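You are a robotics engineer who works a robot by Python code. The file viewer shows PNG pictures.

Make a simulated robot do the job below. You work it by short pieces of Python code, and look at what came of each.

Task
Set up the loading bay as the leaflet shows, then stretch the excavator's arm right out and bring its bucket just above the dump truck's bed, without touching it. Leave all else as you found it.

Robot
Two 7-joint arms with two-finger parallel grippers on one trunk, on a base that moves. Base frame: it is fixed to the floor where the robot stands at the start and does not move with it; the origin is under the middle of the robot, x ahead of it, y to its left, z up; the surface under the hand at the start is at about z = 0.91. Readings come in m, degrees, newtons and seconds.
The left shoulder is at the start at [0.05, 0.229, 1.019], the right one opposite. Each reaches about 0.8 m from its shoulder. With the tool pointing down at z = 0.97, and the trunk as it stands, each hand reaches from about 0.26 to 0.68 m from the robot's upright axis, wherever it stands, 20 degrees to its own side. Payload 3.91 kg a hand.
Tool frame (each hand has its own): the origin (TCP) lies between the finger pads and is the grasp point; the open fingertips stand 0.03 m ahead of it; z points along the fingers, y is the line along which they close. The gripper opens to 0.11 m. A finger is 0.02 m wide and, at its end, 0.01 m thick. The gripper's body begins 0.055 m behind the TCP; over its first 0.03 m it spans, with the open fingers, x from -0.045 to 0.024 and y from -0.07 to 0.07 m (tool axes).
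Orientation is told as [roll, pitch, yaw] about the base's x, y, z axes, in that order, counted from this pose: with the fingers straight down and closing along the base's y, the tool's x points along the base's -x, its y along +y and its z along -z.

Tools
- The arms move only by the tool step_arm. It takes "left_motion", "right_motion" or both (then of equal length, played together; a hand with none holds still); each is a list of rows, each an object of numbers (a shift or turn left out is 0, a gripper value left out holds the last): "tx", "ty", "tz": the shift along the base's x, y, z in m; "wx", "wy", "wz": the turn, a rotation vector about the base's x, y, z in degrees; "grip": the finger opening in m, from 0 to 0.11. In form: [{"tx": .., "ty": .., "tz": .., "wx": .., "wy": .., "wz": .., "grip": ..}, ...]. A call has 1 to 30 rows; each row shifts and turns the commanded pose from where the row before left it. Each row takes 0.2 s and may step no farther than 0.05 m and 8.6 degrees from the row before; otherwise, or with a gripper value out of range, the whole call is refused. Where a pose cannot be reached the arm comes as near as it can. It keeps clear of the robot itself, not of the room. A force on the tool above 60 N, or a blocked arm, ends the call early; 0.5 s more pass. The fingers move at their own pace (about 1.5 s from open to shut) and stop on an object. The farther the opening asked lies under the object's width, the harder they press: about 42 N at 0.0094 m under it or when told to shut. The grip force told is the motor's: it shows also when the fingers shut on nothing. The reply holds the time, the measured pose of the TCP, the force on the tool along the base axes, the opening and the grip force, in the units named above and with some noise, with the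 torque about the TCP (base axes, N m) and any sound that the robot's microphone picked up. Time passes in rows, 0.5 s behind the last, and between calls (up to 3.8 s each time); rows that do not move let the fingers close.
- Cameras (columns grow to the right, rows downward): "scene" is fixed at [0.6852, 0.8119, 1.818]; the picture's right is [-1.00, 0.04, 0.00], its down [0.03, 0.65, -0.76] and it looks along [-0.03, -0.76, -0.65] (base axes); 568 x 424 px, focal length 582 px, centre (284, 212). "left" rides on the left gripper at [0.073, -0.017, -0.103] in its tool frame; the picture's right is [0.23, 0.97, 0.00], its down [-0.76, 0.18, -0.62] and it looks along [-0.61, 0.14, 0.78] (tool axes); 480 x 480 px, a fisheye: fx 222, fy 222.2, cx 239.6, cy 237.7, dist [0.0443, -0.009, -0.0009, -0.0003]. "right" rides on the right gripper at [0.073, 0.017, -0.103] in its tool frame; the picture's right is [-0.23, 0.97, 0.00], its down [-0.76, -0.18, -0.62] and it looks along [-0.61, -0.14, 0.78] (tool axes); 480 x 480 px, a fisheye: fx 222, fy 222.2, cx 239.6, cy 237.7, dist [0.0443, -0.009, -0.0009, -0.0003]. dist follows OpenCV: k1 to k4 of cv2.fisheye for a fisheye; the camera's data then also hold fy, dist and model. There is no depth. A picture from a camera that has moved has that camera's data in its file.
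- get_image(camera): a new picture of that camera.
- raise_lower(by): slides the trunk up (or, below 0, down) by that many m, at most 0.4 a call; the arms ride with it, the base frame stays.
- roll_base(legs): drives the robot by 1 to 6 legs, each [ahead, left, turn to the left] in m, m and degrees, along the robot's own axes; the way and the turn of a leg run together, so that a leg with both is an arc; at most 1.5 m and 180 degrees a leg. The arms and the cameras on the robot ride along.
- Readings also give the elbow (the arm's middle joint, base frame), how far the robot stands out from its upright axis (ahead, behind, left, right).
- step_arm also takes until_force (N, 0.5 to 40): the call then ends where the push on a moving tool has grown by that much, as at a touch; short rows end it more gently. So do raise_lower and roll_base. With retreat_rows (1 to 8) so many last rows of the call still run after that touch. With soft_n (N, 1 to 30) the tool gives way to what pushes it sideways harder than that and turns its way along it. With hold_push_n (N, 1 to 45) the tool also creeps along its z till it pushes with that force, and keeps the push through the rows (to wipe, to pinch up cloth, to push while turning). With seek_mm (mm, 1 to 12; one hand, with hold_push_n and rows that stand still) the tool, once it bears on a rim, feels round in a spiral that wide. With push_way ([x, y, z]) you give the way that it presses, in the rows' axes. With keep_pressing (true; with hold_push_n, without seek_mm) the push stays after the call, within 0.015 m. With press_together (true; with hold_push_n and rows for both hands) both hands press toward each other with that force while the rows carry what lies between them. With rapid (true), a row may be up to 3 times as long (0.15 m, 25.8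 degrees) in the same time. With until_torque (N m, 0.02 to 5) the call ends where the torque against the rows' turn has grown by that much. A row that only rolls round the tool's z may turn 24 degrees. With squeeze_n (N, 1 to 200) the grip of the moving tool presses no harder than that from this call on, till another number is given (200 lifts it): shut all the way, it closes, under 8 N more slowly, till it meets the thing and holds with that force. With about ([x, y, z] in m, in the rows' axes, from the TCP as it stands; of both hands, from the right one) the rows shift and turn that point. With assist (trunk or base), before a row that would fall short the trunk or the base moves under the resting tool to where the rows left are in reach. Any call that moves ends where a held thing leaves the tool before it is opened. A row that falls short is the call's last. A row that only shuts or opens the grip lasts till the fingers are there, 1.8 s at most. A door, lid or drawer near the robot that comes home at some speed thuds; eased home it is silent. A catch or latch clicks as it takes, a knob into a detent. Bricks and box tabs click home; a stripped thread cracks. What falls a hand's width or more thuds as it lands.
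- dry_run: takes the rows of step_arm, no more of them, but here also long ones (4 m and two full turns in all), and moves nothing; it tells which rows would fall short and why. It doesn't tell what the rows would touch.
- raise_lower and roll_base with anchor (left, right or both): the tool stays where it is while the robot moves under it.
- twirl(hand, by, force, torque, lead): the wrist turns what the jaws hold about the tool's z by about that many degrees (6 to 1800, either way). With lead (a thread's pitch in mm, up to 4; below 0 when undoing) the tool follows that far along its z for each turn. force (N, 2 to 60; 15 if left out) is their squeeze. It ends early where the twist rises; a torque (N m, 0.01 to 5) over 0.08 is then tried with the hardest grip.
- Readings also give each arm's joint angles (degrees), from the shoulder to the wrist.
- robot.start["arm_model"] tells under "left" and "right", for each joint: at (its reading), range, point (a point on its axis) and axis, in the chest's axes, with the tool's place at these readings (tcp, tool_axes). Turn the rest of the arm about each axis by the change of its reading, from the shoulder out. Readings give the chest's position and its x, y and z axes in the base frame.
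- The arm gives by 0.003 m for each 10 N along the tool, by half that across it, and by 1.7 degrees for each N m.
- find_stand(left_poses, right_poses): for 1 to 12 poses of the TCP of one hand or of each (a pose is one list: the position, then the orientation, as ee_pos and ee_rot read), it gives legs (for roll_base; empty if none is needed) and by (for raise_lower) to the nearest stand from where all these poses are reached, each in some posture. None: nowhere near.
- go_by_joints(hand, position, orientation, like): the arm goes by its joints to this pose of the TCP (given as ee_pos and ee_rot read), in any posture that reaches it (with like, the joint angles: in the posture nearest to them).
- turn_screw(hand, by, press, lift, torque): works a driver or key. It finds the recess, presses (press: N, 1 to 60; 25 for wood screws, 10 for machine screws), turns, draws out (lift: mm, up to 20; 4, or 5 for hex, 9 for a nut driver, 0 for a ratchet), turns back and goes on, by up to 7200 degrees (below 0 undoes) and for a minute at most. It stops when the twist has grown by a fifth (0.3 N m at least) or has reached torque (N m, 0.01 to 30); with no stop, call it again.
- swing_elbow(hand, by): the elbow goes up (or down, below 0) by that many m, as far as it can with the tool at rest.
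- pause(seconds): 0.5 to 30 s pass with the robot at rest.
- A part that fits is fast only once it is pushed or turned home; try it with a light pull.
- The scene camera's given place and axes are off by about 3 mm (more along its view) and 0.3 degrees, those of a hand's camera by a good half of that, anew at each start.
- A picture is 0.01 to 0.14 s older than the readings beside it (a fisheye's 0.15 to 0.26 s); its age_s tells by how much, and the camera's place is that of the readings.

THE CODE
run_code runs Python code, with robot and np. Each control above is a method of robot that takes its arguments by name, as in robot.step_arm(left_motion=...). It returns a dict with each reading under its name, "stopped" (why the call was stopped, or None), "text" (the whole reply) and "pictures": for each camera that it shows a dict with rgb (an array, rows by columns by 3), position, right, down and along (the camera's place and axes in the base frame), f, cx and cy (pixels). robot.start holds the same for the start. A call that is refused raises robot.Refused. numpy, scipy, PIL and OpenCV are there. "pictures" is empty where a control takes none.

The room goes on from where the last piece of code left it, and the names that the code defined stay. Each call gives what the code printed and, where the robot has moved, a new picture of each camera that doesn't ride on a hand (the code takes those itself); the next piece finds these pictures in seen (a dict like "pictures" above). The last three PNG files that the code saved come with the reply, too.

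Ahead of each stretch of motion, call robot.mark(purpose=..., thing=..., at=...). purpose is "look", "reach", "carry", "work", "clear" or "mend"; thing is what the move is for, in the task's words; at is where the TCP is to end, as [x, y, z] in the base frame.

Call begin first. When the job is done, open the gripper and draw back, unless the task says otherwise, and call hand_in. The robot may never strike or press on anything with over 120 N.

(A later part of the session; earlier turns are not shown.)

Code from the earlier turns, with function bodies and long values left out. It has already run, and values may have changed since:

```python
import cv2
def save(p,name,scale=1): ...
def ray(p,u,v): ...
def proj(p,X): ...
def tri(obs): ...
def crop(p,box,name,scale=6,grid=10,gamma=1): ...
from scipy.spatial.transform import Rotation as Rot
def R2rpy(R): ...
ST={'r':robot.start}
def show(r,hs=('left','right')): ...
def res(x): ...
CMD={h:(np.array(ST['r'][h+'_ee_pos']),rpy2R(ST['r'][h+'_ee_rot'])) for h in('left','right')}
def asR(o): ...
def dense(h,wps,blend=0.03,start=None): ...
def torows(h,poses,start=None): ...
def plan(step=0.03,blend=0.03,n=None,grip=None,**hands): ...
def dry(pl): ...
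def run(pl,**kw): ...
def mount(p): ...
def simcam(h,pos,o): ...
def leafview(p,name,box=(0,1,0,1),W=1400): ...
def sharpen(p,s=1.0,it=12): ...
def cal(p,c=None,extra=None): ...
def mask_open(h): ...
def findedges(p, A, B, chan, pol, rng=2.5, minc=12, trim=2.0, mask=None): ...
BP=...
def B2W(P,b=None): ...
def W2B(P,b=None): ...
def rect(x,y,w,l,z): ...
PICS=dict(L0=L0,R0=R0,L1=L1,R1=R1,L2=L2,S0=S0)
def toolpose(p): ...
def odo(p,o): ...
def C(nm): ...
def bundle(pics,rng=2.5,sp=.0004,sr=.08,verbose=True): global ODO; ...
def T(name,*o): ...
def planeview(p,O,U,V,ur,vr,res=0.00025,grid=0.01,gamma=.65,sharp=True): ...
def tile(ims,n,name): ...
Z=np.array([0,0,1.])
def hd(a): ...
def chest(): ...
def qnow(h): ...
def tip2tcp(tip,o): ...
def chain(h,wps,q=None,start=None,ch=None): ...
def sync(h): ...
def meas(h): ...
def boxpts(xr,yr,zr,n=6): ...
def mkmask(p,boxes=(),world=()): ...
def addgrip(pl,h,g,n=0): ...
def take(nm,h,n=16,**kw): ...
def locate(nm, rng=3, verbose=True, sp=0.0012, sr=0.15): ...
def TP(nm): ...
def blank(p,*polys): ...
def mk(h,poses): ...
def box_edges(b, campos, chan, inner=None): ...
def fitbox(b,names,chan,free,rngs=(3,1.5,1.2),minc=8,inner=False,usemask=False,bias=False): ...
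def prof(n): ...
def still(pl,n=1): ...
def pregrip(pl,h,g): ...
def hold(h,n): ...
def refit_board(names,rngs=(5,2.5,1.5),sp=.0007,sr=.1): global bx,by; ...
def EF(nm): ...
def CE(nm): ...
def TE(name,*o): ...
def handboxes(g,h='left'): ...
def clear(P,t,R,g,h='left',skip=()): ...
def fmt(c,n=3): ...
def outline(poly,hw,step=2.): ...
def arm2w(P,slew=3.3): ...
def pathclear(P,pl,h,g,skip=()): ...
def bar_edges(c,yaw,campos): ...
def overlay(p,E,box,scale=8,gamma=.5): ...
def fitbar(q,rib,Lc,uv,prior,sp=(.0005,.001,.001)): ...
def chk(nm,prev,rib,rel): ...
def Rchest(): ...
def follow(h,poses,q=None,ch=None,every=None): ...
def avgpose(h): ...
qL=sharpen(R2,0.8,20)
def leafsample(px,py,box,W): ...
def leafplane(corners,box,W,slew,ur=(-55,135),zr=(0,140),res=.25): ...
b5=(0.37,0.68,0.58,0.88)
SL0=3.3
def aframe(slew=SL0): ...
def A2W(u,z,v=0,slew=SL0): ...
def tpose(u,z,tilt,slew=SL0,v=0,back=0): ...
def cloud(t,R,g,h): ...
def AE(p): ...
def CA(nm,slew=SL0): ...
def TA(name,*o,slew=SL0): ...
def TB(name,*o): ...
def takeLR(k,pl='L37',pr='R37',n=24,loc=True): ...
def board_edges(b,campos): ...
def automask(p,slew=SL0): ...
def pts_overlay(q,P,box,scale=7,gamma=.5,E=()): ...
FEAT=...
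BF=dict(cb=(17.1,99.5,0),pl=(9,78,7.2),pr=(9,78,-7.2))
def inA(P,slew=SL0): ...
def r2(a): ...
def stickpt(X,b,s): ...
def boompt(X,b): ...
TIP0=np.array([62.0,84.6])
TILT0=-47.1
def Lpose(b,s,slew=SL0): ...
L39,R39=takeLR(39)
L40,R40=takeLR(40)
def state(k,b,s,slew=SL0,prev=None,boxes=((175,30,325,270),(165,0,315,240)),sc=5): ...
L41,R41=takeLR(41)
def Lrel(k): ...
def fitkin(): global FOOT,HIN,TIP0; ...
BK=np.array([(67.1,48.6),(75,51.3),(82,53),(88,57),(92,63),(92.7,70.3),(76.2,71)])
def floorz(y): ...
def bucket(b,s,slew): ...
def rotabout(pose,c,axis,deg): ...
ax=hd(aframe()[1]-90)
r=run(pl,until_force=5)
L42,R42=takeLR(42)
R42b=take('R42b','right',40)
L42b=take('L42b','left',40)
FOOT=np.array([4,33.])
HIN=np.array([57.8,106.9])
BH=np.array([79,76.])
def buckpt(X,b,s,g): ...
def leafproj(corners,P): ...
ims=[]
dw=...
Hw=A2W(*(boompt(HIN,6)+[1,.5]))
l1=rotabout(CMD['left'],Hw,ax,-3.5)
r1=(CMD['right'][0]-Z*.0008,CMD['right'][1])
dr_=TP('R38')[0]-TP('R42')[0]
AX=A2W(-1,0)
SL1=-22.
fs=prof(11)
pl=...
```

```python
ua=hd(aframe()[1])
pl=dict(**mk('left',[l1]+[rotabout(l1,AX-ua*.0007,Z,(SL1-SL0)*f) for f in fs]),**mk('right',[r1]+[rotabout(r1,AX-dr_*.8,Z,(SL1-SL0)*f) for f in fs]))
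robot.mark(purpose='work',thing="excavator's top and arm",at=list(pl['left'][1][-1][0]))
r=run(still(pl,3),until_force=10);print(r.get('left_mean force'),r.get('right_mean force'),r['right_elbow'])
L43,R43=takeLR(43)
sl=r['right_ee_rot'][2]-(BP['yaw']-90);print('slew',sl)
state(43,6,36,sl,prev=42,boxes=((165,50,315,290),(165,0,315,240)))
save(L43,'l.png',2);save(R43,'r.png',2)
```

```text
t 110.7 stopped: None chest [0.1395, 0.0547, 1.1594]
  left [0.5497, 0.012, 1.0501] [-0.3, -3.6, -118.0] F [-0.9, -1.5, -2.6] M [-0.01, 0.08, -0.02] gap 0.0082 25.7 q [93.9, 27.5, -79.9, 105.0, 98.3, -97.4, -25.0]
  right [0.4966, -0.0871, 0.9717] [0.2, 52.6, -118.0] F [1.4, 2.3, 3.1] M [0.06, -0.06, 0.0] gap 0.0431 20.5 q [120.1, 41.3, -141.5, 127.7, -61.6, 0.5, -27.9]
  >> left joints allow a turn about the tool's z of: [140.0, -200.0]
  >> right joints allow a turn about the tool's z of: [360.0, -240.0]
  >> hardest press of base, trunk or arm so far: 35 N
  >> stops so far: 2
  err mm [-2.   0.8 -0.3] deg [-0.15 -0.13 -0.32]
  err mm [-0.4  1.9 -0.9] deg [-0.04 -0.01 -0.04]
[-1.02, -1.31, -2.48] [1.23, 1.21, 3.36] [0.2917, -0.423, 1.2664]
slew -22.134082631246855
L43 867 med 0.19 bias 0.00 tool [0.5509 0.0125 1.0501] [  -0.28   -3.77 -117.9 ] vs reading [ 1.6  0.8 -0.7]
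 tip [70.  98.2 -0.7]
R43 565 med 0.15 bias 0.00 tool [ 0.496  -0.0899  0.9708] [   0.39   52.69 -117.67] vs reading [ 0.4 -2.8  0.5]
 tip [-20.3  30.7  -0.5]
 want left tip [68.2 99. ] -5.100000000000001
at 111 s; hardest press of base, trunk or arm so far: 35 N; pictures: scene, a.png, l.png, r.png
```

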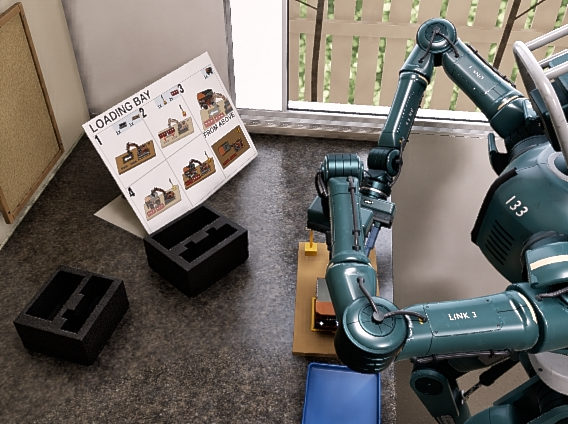

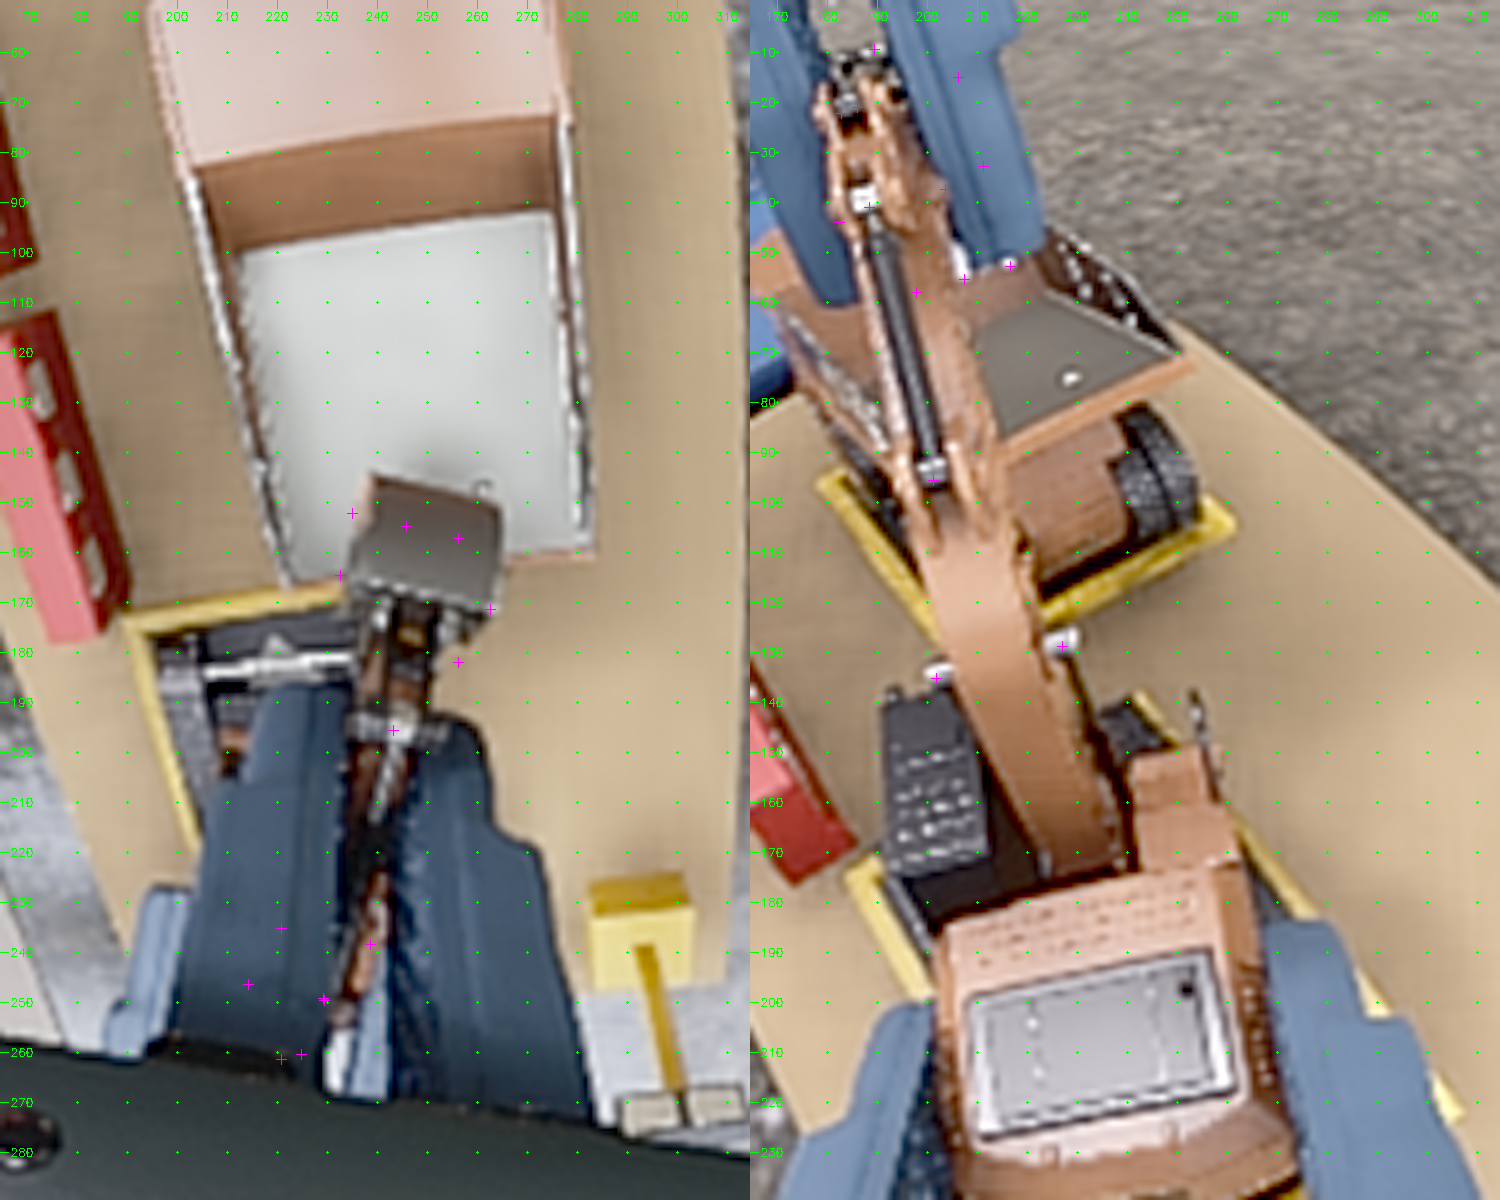

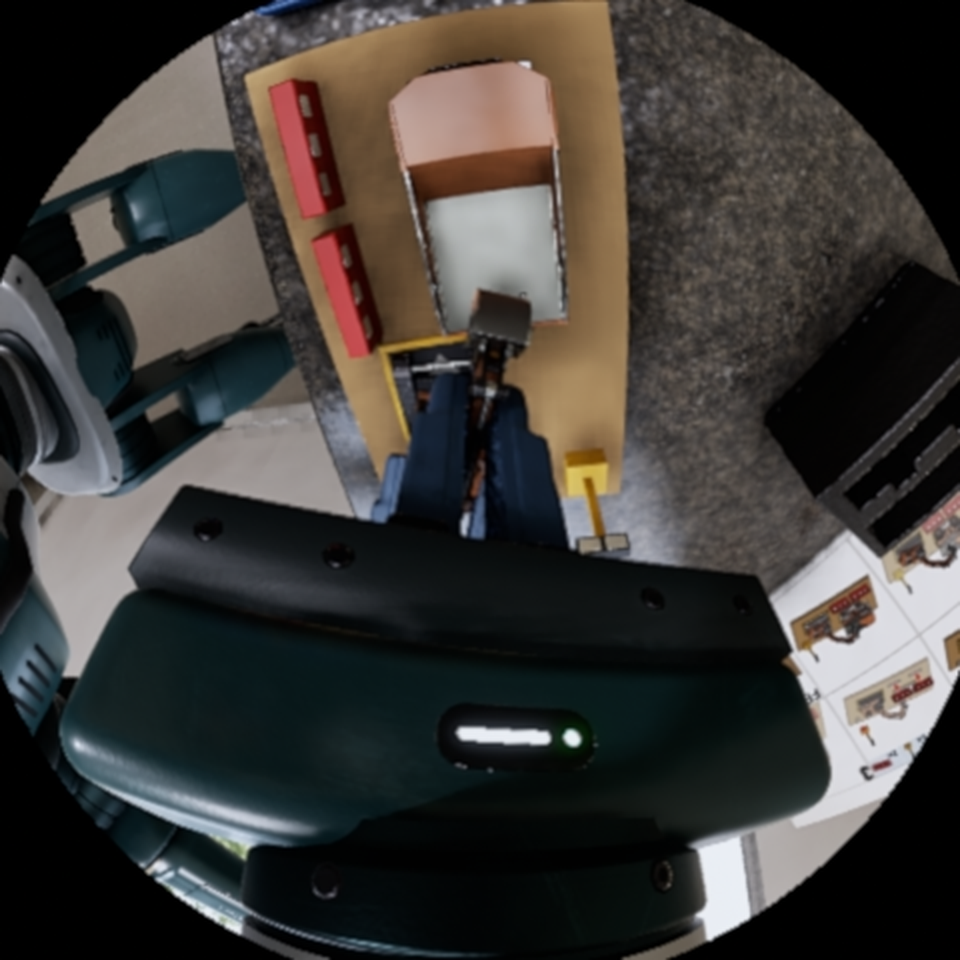

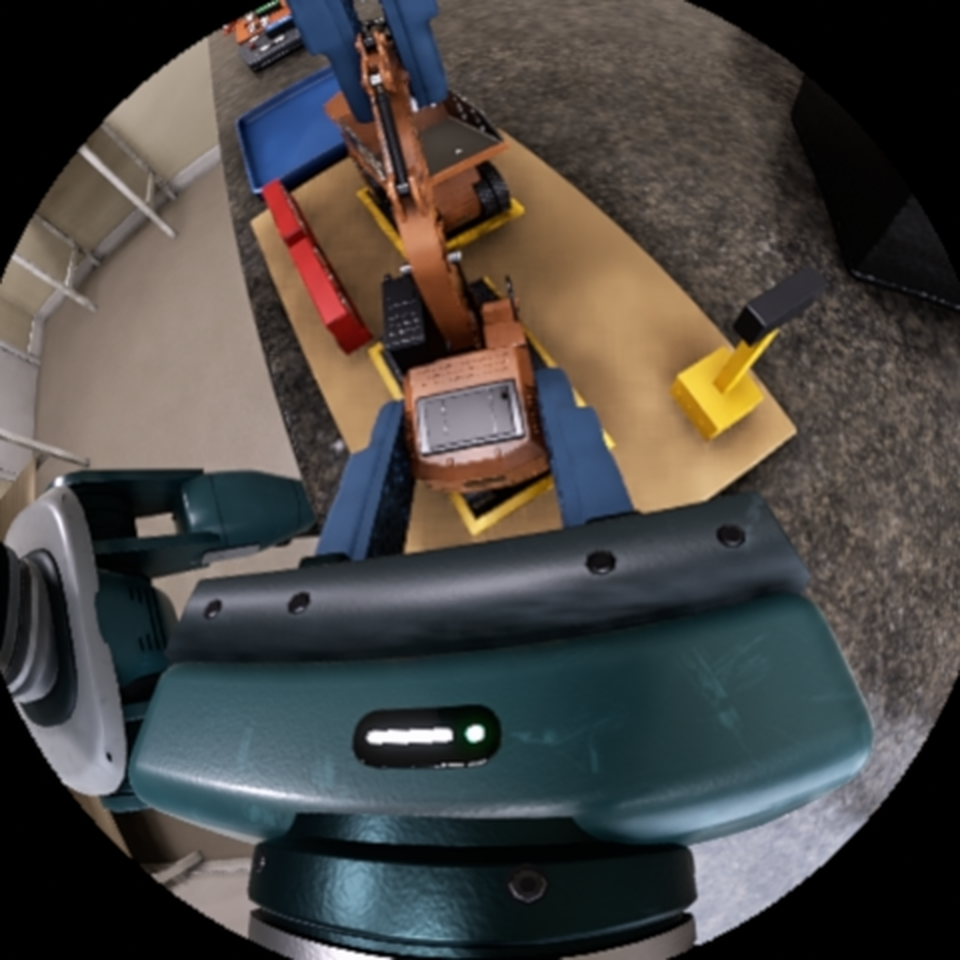

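```python
import inspect
print(CMD['left'][0],R2rpy(CMD['left'][1]))
print(CMD['right'][0],R2rpy(CMD['right'][1]))
print(FOOT,HIN,BH,SL1)
```

```text
[0.5513 0.0109 1.0511] [  -0.5272   -3.7047 -117.6348]
[ 0.496  -0.089   0.9712] [   0.1623   52.4965 -117.8044]
[ 4. 33.] [ 57.8 106.9] [79. 76.] -22.0
at 111 s; hardest press of base, trunk or arm so far: 35 N; pictures: none, as the robot has not moved
```

```python
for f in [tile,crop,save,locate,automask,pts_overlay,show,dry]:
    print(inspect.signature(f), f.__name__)
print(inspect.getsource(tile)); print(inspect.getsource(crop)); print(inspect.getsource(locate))
print(BK, FEAT, BF, TIP0, TILT0)
s=take('S43','scene',8)
from PIL import Image
tile([PICS['L43']['rgb'],PICS['R43']['rgb']],2,'a.png')
c=A2W(4,33,0,SL1);ax=hd(aframe(SL1)[1]-90)
ps=[rotabout(CMD['left'],c,ax,-10*t) for t in prof(10)]
print(ps[-1][0],R2rpy(ps[-1][1]))
follow('left',ps)
```

```text
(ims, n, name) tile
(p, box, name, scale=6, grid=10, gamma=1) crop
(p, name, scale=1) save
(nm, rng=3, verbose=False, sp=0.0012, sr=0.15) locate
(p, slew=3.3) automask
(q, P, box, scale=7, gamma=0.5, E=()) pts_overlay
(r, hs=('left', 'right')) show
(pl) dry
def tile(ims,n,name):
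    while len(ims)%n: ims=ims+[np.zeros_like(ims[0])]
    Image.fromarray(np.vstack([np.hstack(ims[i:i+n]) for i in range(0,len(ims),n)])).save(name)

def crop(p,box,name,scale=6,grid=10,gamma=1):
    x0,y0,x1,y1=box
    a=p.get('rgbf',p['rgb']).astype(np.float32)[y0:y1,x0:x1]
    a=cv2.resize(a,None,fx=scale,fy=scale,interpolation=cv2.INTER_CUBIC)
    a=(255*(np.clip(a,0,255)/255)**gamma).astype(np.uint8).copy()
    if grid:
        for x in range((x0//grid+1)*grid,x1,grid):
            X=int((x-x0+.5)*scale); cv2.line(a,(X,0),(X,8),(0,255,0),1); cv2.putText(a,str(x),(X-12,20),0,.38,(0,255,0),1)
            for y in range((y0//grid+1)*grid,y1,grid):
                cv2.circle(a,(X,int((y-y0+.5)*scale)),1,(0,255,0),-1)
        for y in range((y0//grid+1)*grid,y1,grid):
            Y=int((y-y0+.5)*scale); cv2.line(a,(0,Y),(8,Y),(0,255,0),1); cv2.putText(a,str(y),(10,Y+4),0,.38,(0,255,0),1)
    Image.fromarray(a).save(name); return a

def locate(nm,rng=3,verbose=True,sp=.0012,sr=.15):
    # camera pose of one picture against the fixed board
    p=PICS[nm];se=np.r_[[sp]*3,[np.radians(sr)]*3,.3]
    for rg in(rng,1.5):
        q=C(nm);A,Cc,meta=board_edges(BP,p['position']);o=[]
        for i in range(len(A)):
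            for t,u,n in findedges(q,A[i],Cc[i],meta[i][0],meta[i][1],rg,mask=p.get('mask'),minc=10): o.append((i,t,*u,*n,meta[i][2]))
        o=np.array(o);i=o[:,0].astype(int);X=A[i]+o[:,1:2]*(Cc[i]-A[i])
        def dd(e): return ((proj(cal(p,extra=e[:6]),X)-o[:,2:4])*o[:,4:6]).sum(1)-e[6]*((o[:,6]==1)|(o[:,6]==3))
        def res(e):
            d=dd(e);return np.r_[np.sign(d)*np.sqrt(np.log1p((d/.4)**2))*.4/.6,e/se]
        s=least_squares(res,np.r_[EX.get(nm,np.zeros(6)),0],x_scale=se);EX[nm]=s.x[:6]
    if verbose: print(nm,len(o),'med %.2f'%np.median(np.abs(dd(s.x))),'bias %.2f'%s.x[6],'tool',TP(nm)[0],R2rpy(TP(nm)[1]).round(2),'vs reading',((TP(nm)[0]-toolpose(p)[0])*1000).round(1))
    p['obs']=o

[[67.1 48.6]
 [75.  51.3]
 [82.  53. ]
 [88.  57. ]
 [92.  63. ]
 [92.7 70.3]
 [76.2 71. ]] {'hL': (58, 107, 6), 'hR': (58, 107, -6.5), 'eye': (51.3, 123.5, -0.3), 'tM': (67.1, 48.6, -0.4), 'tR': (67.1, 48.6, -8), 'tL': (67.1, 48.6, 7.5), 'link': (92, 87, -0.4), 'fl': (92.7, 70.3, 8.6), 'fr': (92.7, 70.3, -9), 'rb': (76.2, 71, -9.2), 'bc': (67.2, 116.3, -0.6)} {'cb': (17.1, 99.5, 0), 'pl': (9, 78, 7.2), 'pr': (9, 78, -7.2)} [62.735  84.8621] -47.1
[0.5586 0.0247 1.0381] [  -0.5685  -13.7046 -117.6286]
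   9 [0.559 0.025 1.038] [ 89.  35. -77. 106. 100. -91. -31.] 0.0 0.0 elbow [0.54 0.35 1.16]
at 111 s; hardest press of base, trunk or arm so far: 35 N; pictures: a.png
```

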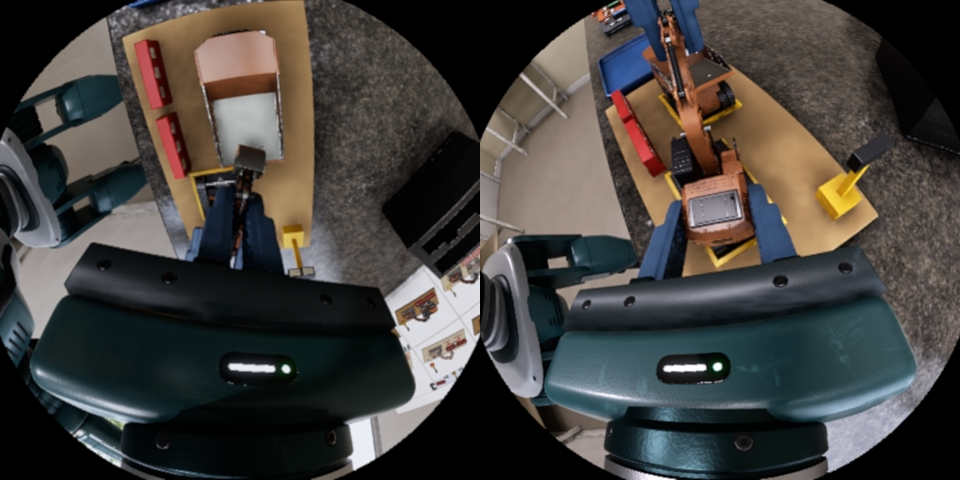

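```python
for b in (6,0,-3,-5,-6,-7):
    P=bucket(b,36,SL1)
    print(b,'teeth',P[0].round(1),P[1].round(1),'gap',(P[:,2]-floorz(P[:,1])).min().round(1),'x range',P[:,0].min().round(1),P[:,0].max().round(1),'y range',P[:,1].min().round(1),P[:,1].max().round(1))
state(43,6,36,SL1,42,boxes=((175,60,325,300),(150,0,300,240)),sc=5)
print(ST['r']['text'])
```

```text
6 teeth [  4.8 -34.8  76. ] [-11.9 -28.1  76. ] gap 25.5 x range -15.0 8.5 y range -42.4 -18.9
0 teeth [  6.2 -31.2  66.2] [-10.5 -24.5  66.2] gap 16.4 x range -12.6 10.7 y range -36.6 -13.4
-3 teeth [  6.8 -29.8  61.2] [ -9.9 -23.   61.2] gap 11.6 x range -11.6 11.7 y range -34.0 -10.9
-5 teeth [  7.1 -28.9  57.7] [ -9.5 -22.2  57.7] gap 8.3 x range -10.9 12.4 y range -32.4 -9.3
-6 teeth [  7.3 -28.6  56. ] [ -9.4 -21.8  56. ] gap 6.7 x range -10.6 12.7 y range -31.6 -8.5
-7 teeth [  7.4 -28.2  54.3] [ -9.3 -21.5  54.3] gap 5.0 x range -10.3 13.0 y range -30.9 -7.8
L43 867 med 0.20 bias 0.00 tool [0.5509 0.0125 1.0501] [  -0.28   -3.78 -117.9 ] vs reading [ 1.6  0.8 -0.7]
 tip [70.  98.2 -0.8]
R43 565 med 0.14 bias 0.00 tool [ 0.4961 -0.0899  0.9708] [   0.38   52.69 -117.68] vs reading [ 0.4 -2.8  0.5]
 tip [-20.3  30.7  -0.5]
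 want left tip [68.2 99. ] -5.100000000000001
clock: 110.7
left_ee_pos: [0.5497, 0.012, 1.0501]
left_ee_rot: [-0.3, -3.6, -118.0]
left_force: [-0.9, -1.5, -2.6]
left_mean force: [-1.02, -1.31, -2.48]
left_moment: [-0.01, 0.08, -0.02]
left_finger_gap: 0.0082
left_grip_force: 25.7
left_joint angles: [93.9, 27.5, -79.9, 105.0, 98.3, -97.4, -25.0]
left_elbow: [0.5531, 0.315, 1.1806]
right_ee_pos: [0.4966, -0.0871, 0.9717]
right_ee_rot: [0.2, 52.6, -118.0]
right_force: [1.4, 2.3, 3.1]
right_mean force: [1.23, 1.21, 3.36]
right_moment: [0.06, -0.06, 0.0]
right_finger_gap: 0.0431
right_grip_force: 20.5
right_joint angles: [120.1, 41.3, -141.5, 127.7, -61.6, 0.5, -27.9]
right_elbow: [0.2917, -0.423, 1.2664]
left joints allow a turn about the tool's z of: [140.0, -200.0]
right joints allow a turn about the tool's z of: [360.0, -240.0]
trunk travel left (down, up): [-0.38, 0.123]
robot x, y, heading: [0.1404, 0.059, -14.2]
stands out: [0.47, 0.295, 0.415, 0.496]
chest position: [0.1395, 0.0547, 1.1594]
chest axes: [[0.9693, -0.246, 0.0], [0.246, 0.9693, 0.0], [0.0, 0.0, 1.0]]
hardest press of base, trunk or arm so far: 35 N
stops so far: 2
at 111 s; hardest press of base, trunk or arm so far: 35 N; pictures: a.png
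```

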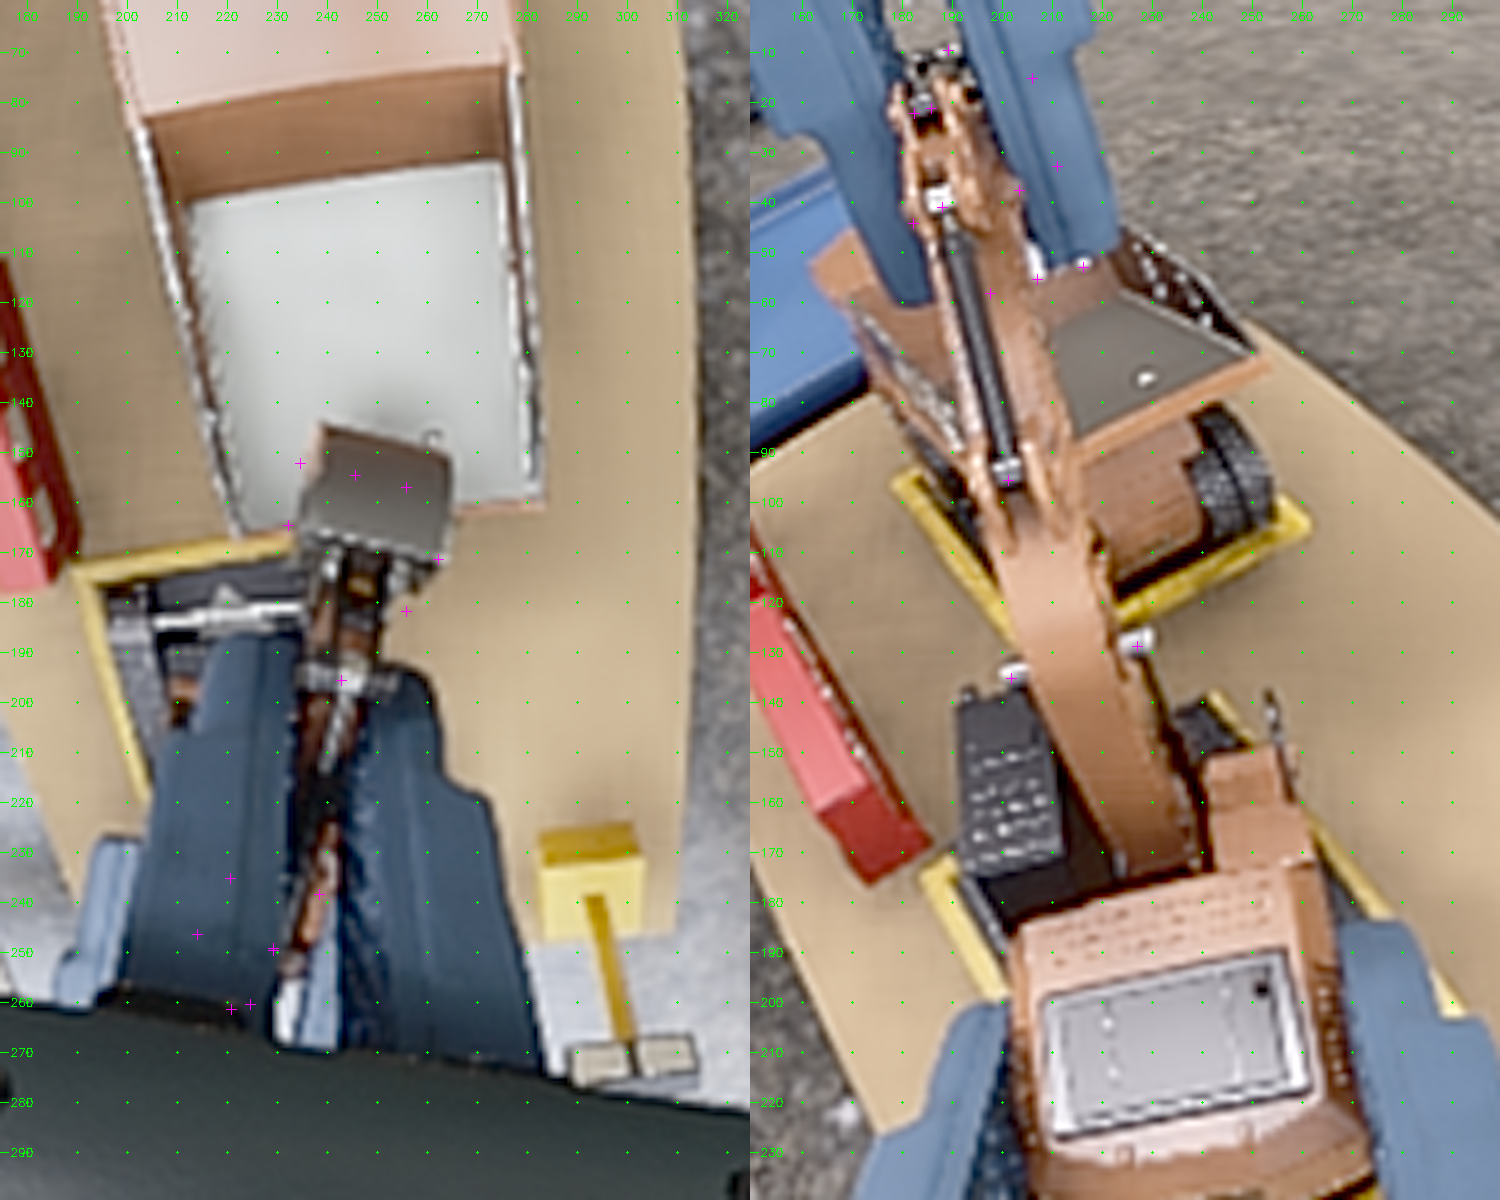

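```python
c=A2W(4,33,0,SL1);ax=hd(aframe(SL1)[1]-90)
ps=[rotabout(CMD['left'],c,ax,-11*t) for t in prof(10)]
robot.mark(purpose='work',thing="excavator's arm: bucket just above the dump truck's bed",at=ps[-1][0].round(4).tolist())
r=run(still(mk('left',ps),2))
takeLR(44)
state(44,-5,36,SL1,43,boxes=((175,60,325,300),(150,0,300,240)),sc=5)
```

```text
t 113.2 stopped: None chest [0.1395, 0.0547, 1.1594]
  left [0.5589, 0.0254, 1.0356] [0.0, -14.5, -118.2] F [-2.0, -2.6, -1.8] M [-0.09, 0.02, 0.03] gap 0.0082 25.5 q [87.8, 35.3, -76.3, 107.1, 99.7, -90.2, -31.3]
  >> left joints allow a turn about the tool's z of: [140.0, -240.0]
  >> hardest press of base, trunk or arm so far: 35 N
  >> stops so far: 2
  err mm [-2.3 -1.   0. ] deg [-0.07 -0.42 -0.38]
L44 834 med 0.20 bias 0.00 tool [0.5591 0.027  1.0358] [   0.09  -14.64 -118.11] vs reading [ 2.   2.  -0.8]
 tip [81.1 84.9 -1.5]
R44 567 med 0.15 bias 0.00 tool [ 0.4965 -0.0897  0.9709] [   0.05   52.58 -118.2 ] vs reading [ 0.8 -0.6  0.4]
 tip [-19.9  30.8  -0.9]
 want left tip [79.6 85.6] -16.1
at 113 s; hardest press of base, trunk or arm so far: 35 N; pictures: scene, a.png
```

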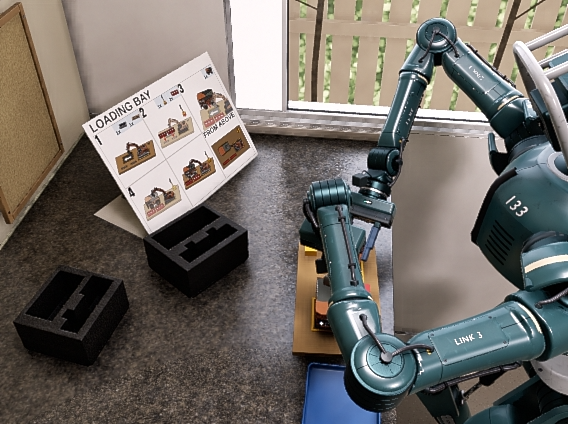

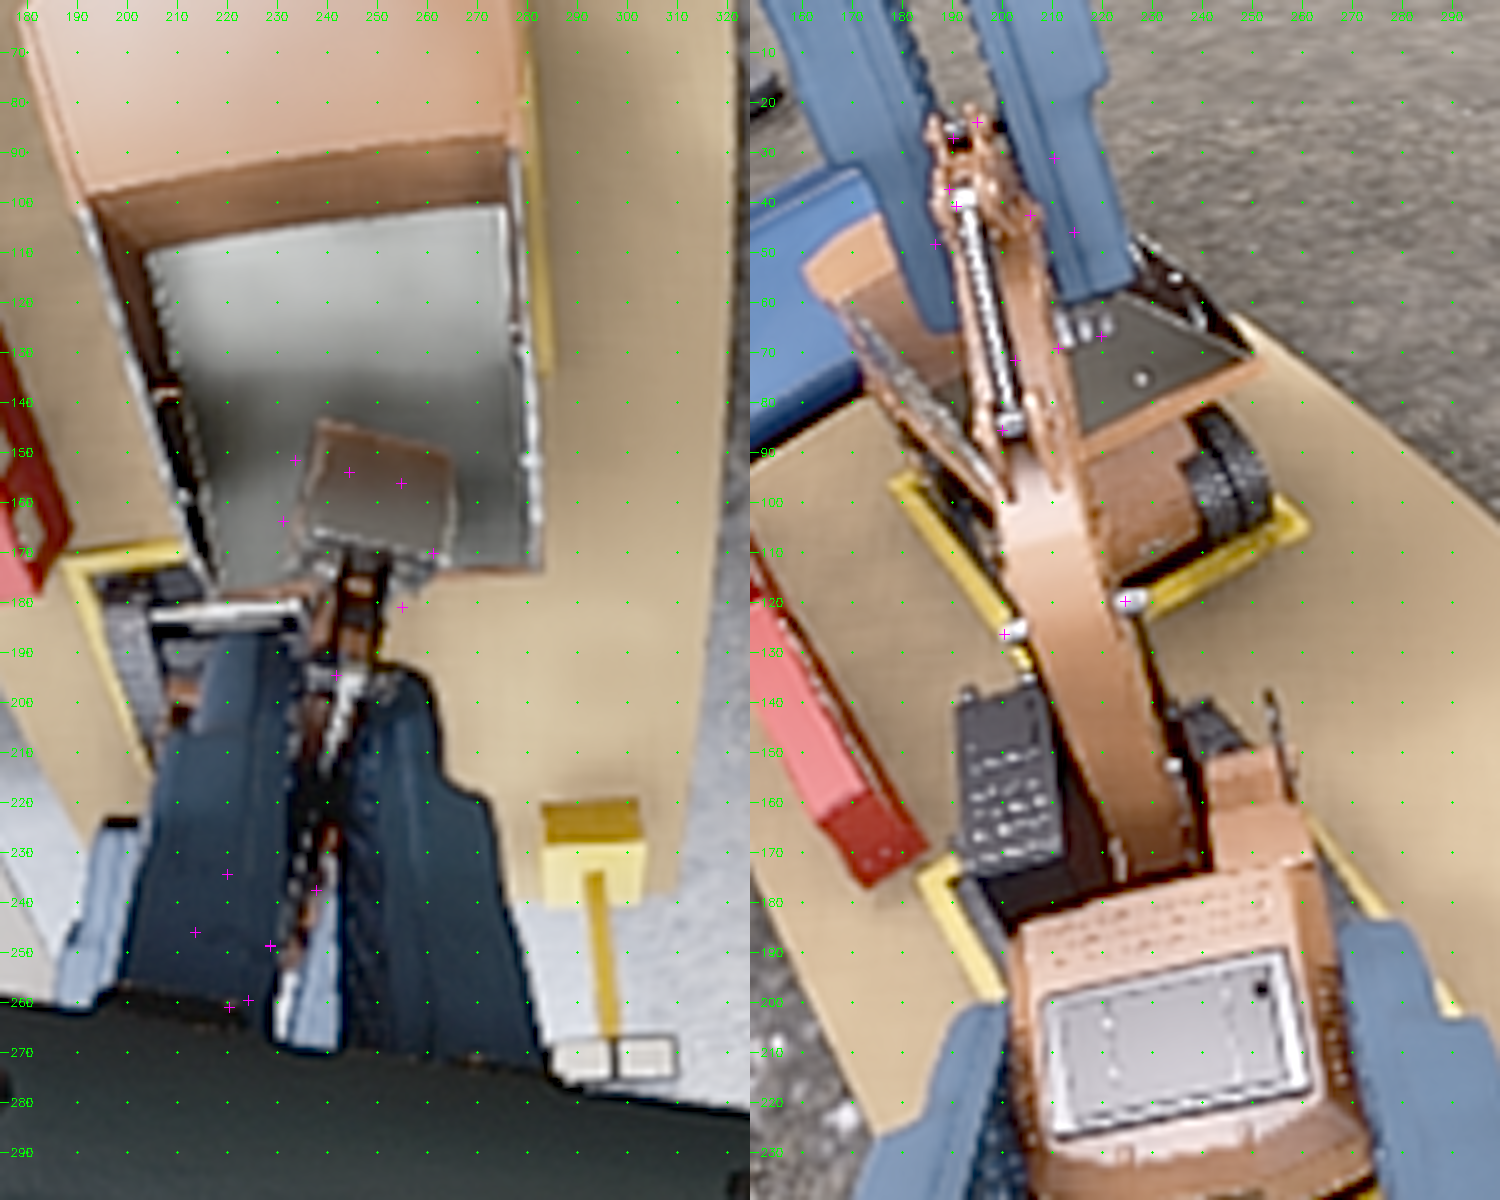

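```python
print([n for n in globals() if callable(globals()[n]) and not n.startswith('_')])
a=crop(PICS['R44'],(200,45,260,105),'t.png',12,5,.7)
b=crop(PICS['R43'],(200,45,260,105),'t.png',12,5,.7)
tile([a,b],2,'a.png')
import os;os.remove('t.png')
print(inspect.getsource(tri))
```

```text
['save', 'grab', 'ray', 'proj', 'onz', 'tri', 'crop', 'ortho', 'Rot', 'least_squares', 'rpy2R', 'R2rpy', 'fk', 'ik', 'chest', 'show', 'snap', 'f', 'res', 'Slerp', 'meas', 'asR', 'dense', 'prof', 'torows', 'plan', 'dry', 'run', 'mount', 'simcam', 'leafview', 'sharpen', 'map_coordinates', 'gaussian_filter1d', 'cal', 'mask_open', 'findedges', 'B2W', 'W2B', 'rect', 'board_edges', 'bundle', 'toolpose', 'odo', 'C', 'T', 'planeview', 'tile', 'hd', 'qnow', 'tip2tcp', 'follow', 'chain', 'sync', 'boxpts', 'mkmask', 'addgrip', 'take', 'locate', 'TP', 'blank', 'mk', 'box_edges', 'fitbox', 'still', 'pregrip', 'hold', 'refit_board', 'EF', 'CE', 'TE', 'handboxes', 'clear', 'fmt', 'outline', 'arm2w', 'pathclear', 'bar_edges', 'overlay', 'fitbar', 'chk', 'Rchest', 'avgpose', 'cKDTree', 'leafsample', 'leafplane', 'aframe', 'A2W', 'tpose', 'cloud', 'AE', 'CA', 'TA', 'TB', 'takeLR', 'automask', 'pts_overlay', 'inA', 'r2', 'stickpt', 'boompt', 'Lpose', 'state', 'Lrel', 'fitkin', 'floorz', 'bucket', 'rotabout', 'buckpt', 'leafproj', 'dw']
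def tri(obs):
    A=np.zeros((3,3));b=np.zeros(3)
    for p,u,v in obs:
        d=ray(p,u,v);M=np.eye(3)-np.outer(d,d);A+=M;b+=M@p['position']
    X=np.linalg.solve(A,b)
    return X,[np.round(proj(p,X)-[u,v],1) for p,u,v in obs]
at 113 s; hardest press of base, trunk or arm so far: 35 N; pictures: a.png
```

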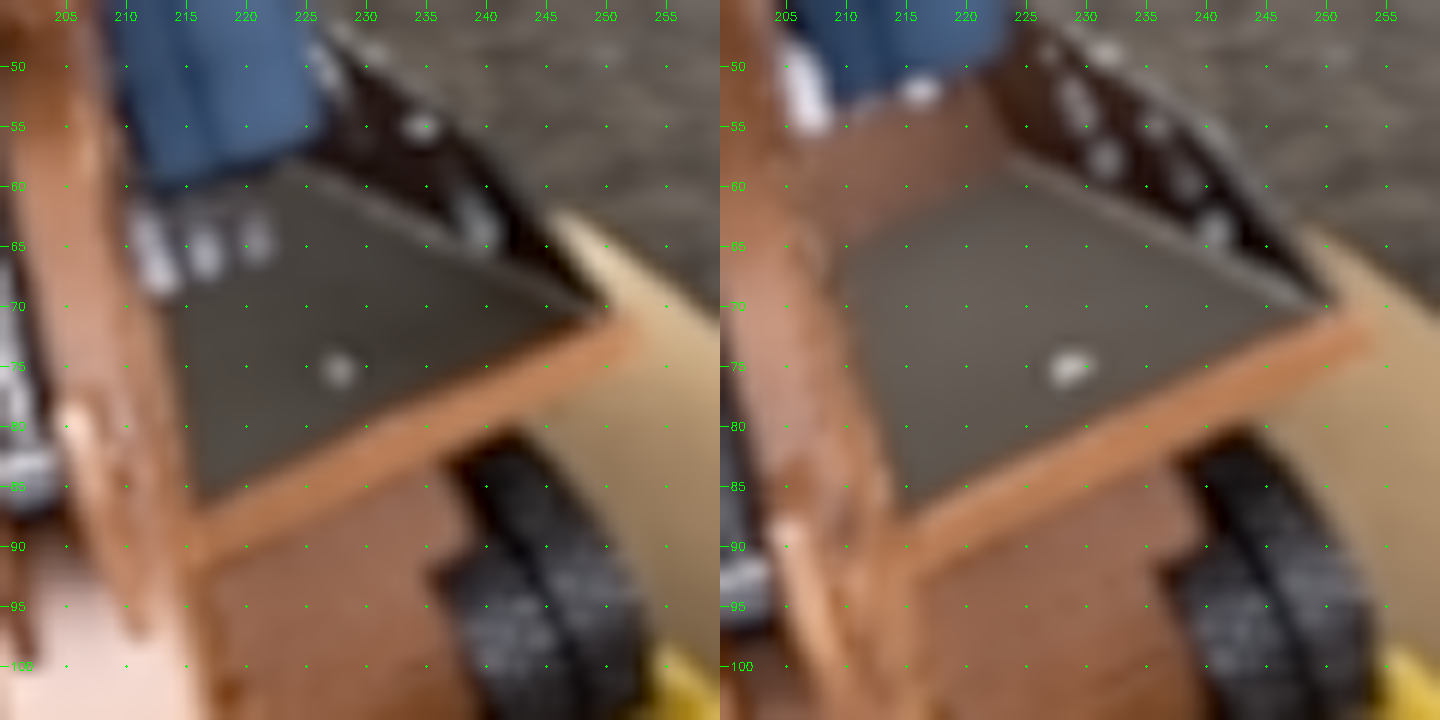

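```python
def toothgap(n,uv,u_mm,slew=SL1):
    q=C(n);d=ray(q,*uv);o=q['position']
    a0=inA(o,slew);a1=inA(o+d,slew)
    t=(u_mm-a0[0])/(a1[0]-a0[0]);X=o+t*d
    Pb=(W2B(X)-[BP['tx'],BP['ty'],0])*1000
    print(inA(X,slew).round(1),Pb.round(1),'gap',(Pb[2]-floorz(Pb[1])).round(1))
um=stickpt(FEAT['tM'],-5,36);print(um)
for du in(0,1.5,3):
    for uv in((213.2,69.3),(217,67.8),(221,66.6)): toothgap('R44',uv,um[0]+du)
# floor dot check
X=B2W(np.array([BP['tx']+.009,BP['ty']-.0368,.0513]));print(proj(C('R44'),X))
```

```text
[102.0345  56.7468]
[102.   55.9  -2. ] [  0.6 -26.3  56.9] gap 8.0
[102.   56.4  -5.5] [  3.9 -27.6  57.4] gap 8.2
[102.   56.6  -9.2] [  7.3 -29.   57.6] gap 8.2
[103.5  55.   -1.8] [  1.1 -24.9  56. ] gap 7.3
[103.5  55.5  -5.4] [  4.4 -26.2  56.5] gap 7.6
[103.5  55.7  -9.1] [  7.8 -27.6  56.7] gap 7.5
[105.   54.   -1.7] [  1.5 -23.4  55. ] gap 6.6
[105.   54.6  -5.3] [  4.9 -24.8  55.6] gap 6.9
[105.   54.7  -9. ] [  8.3 -26.2  55.7] gap 6.8
[228.5079  74.742 ]
at 113 s; hardest press of base, trunk or arm so far: 35 N; pictures: none, as the robot has not moved
```

```python
leafview(qL,'a.png',(0,1,0,1),1500)
leafview(qL,'b.png',(0,.67,.55,1),1600)
import linecache
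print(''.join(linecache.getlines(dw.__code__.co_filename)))
```

```text
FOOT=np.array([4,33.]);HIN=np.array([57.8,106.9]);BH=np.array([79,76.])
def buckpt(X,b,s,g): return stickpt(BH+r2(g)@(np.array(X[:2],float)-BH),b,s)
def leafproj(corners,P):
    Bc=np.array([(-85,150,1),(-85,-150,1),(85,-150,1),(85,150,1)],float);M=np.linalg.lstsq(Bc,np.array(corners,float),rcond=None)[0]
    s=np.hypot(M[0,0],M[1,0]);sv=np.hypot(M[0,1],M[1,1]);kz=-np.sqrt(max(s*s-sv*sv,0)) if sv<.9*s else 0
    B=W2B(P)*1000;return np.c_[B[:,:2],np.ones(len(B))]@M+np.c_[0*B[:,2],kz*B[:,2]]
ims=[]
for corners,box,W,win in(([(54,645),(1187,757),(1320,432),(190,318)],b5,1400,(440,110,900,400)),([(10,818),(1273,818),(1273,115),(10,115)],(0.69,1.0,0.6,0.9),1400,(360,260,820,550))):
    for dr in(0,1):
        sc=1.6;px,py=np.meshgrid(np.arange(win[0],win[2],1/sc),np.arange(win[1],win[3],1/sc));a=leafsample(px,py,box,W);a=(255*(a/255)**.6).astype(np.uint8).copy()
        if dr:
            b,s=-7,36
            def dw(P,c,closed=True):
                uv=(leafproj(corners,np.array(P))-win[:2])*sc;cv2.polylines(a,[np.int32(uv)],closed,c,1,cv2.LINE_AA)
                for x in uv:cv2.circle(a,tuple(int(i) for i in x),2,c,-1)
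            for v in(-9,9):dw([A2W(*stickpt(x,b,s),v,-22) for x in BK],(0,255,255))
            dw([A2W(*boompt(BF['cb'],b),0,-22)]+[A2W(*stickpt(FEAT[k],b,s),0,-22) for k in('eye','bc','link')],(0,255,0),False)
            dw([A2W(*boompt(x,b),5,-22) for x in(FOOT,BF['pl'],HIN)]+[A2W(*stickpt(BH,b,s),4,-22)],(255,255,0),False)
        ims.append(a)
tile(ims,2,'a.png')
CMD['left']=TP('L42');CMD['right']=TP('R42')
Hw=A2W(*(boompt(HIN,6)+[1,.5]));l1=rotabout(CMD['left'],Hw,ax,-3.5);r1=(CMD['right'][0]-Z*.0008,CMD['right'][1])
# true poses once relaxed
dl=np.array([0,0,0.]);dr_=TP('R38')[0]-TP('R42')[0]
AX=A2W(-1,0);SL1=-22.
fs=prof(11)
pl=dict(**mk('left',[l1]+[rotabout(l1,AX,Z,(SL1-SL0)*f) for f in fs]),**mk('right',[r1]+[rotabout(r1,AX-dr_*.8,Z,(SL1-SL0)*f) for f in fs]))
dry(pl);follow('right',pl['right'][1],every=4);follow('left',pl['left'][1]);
at 113 s; hardest press of base, trunk or arm so far: 35 N; pictures: a.png, b.png
```

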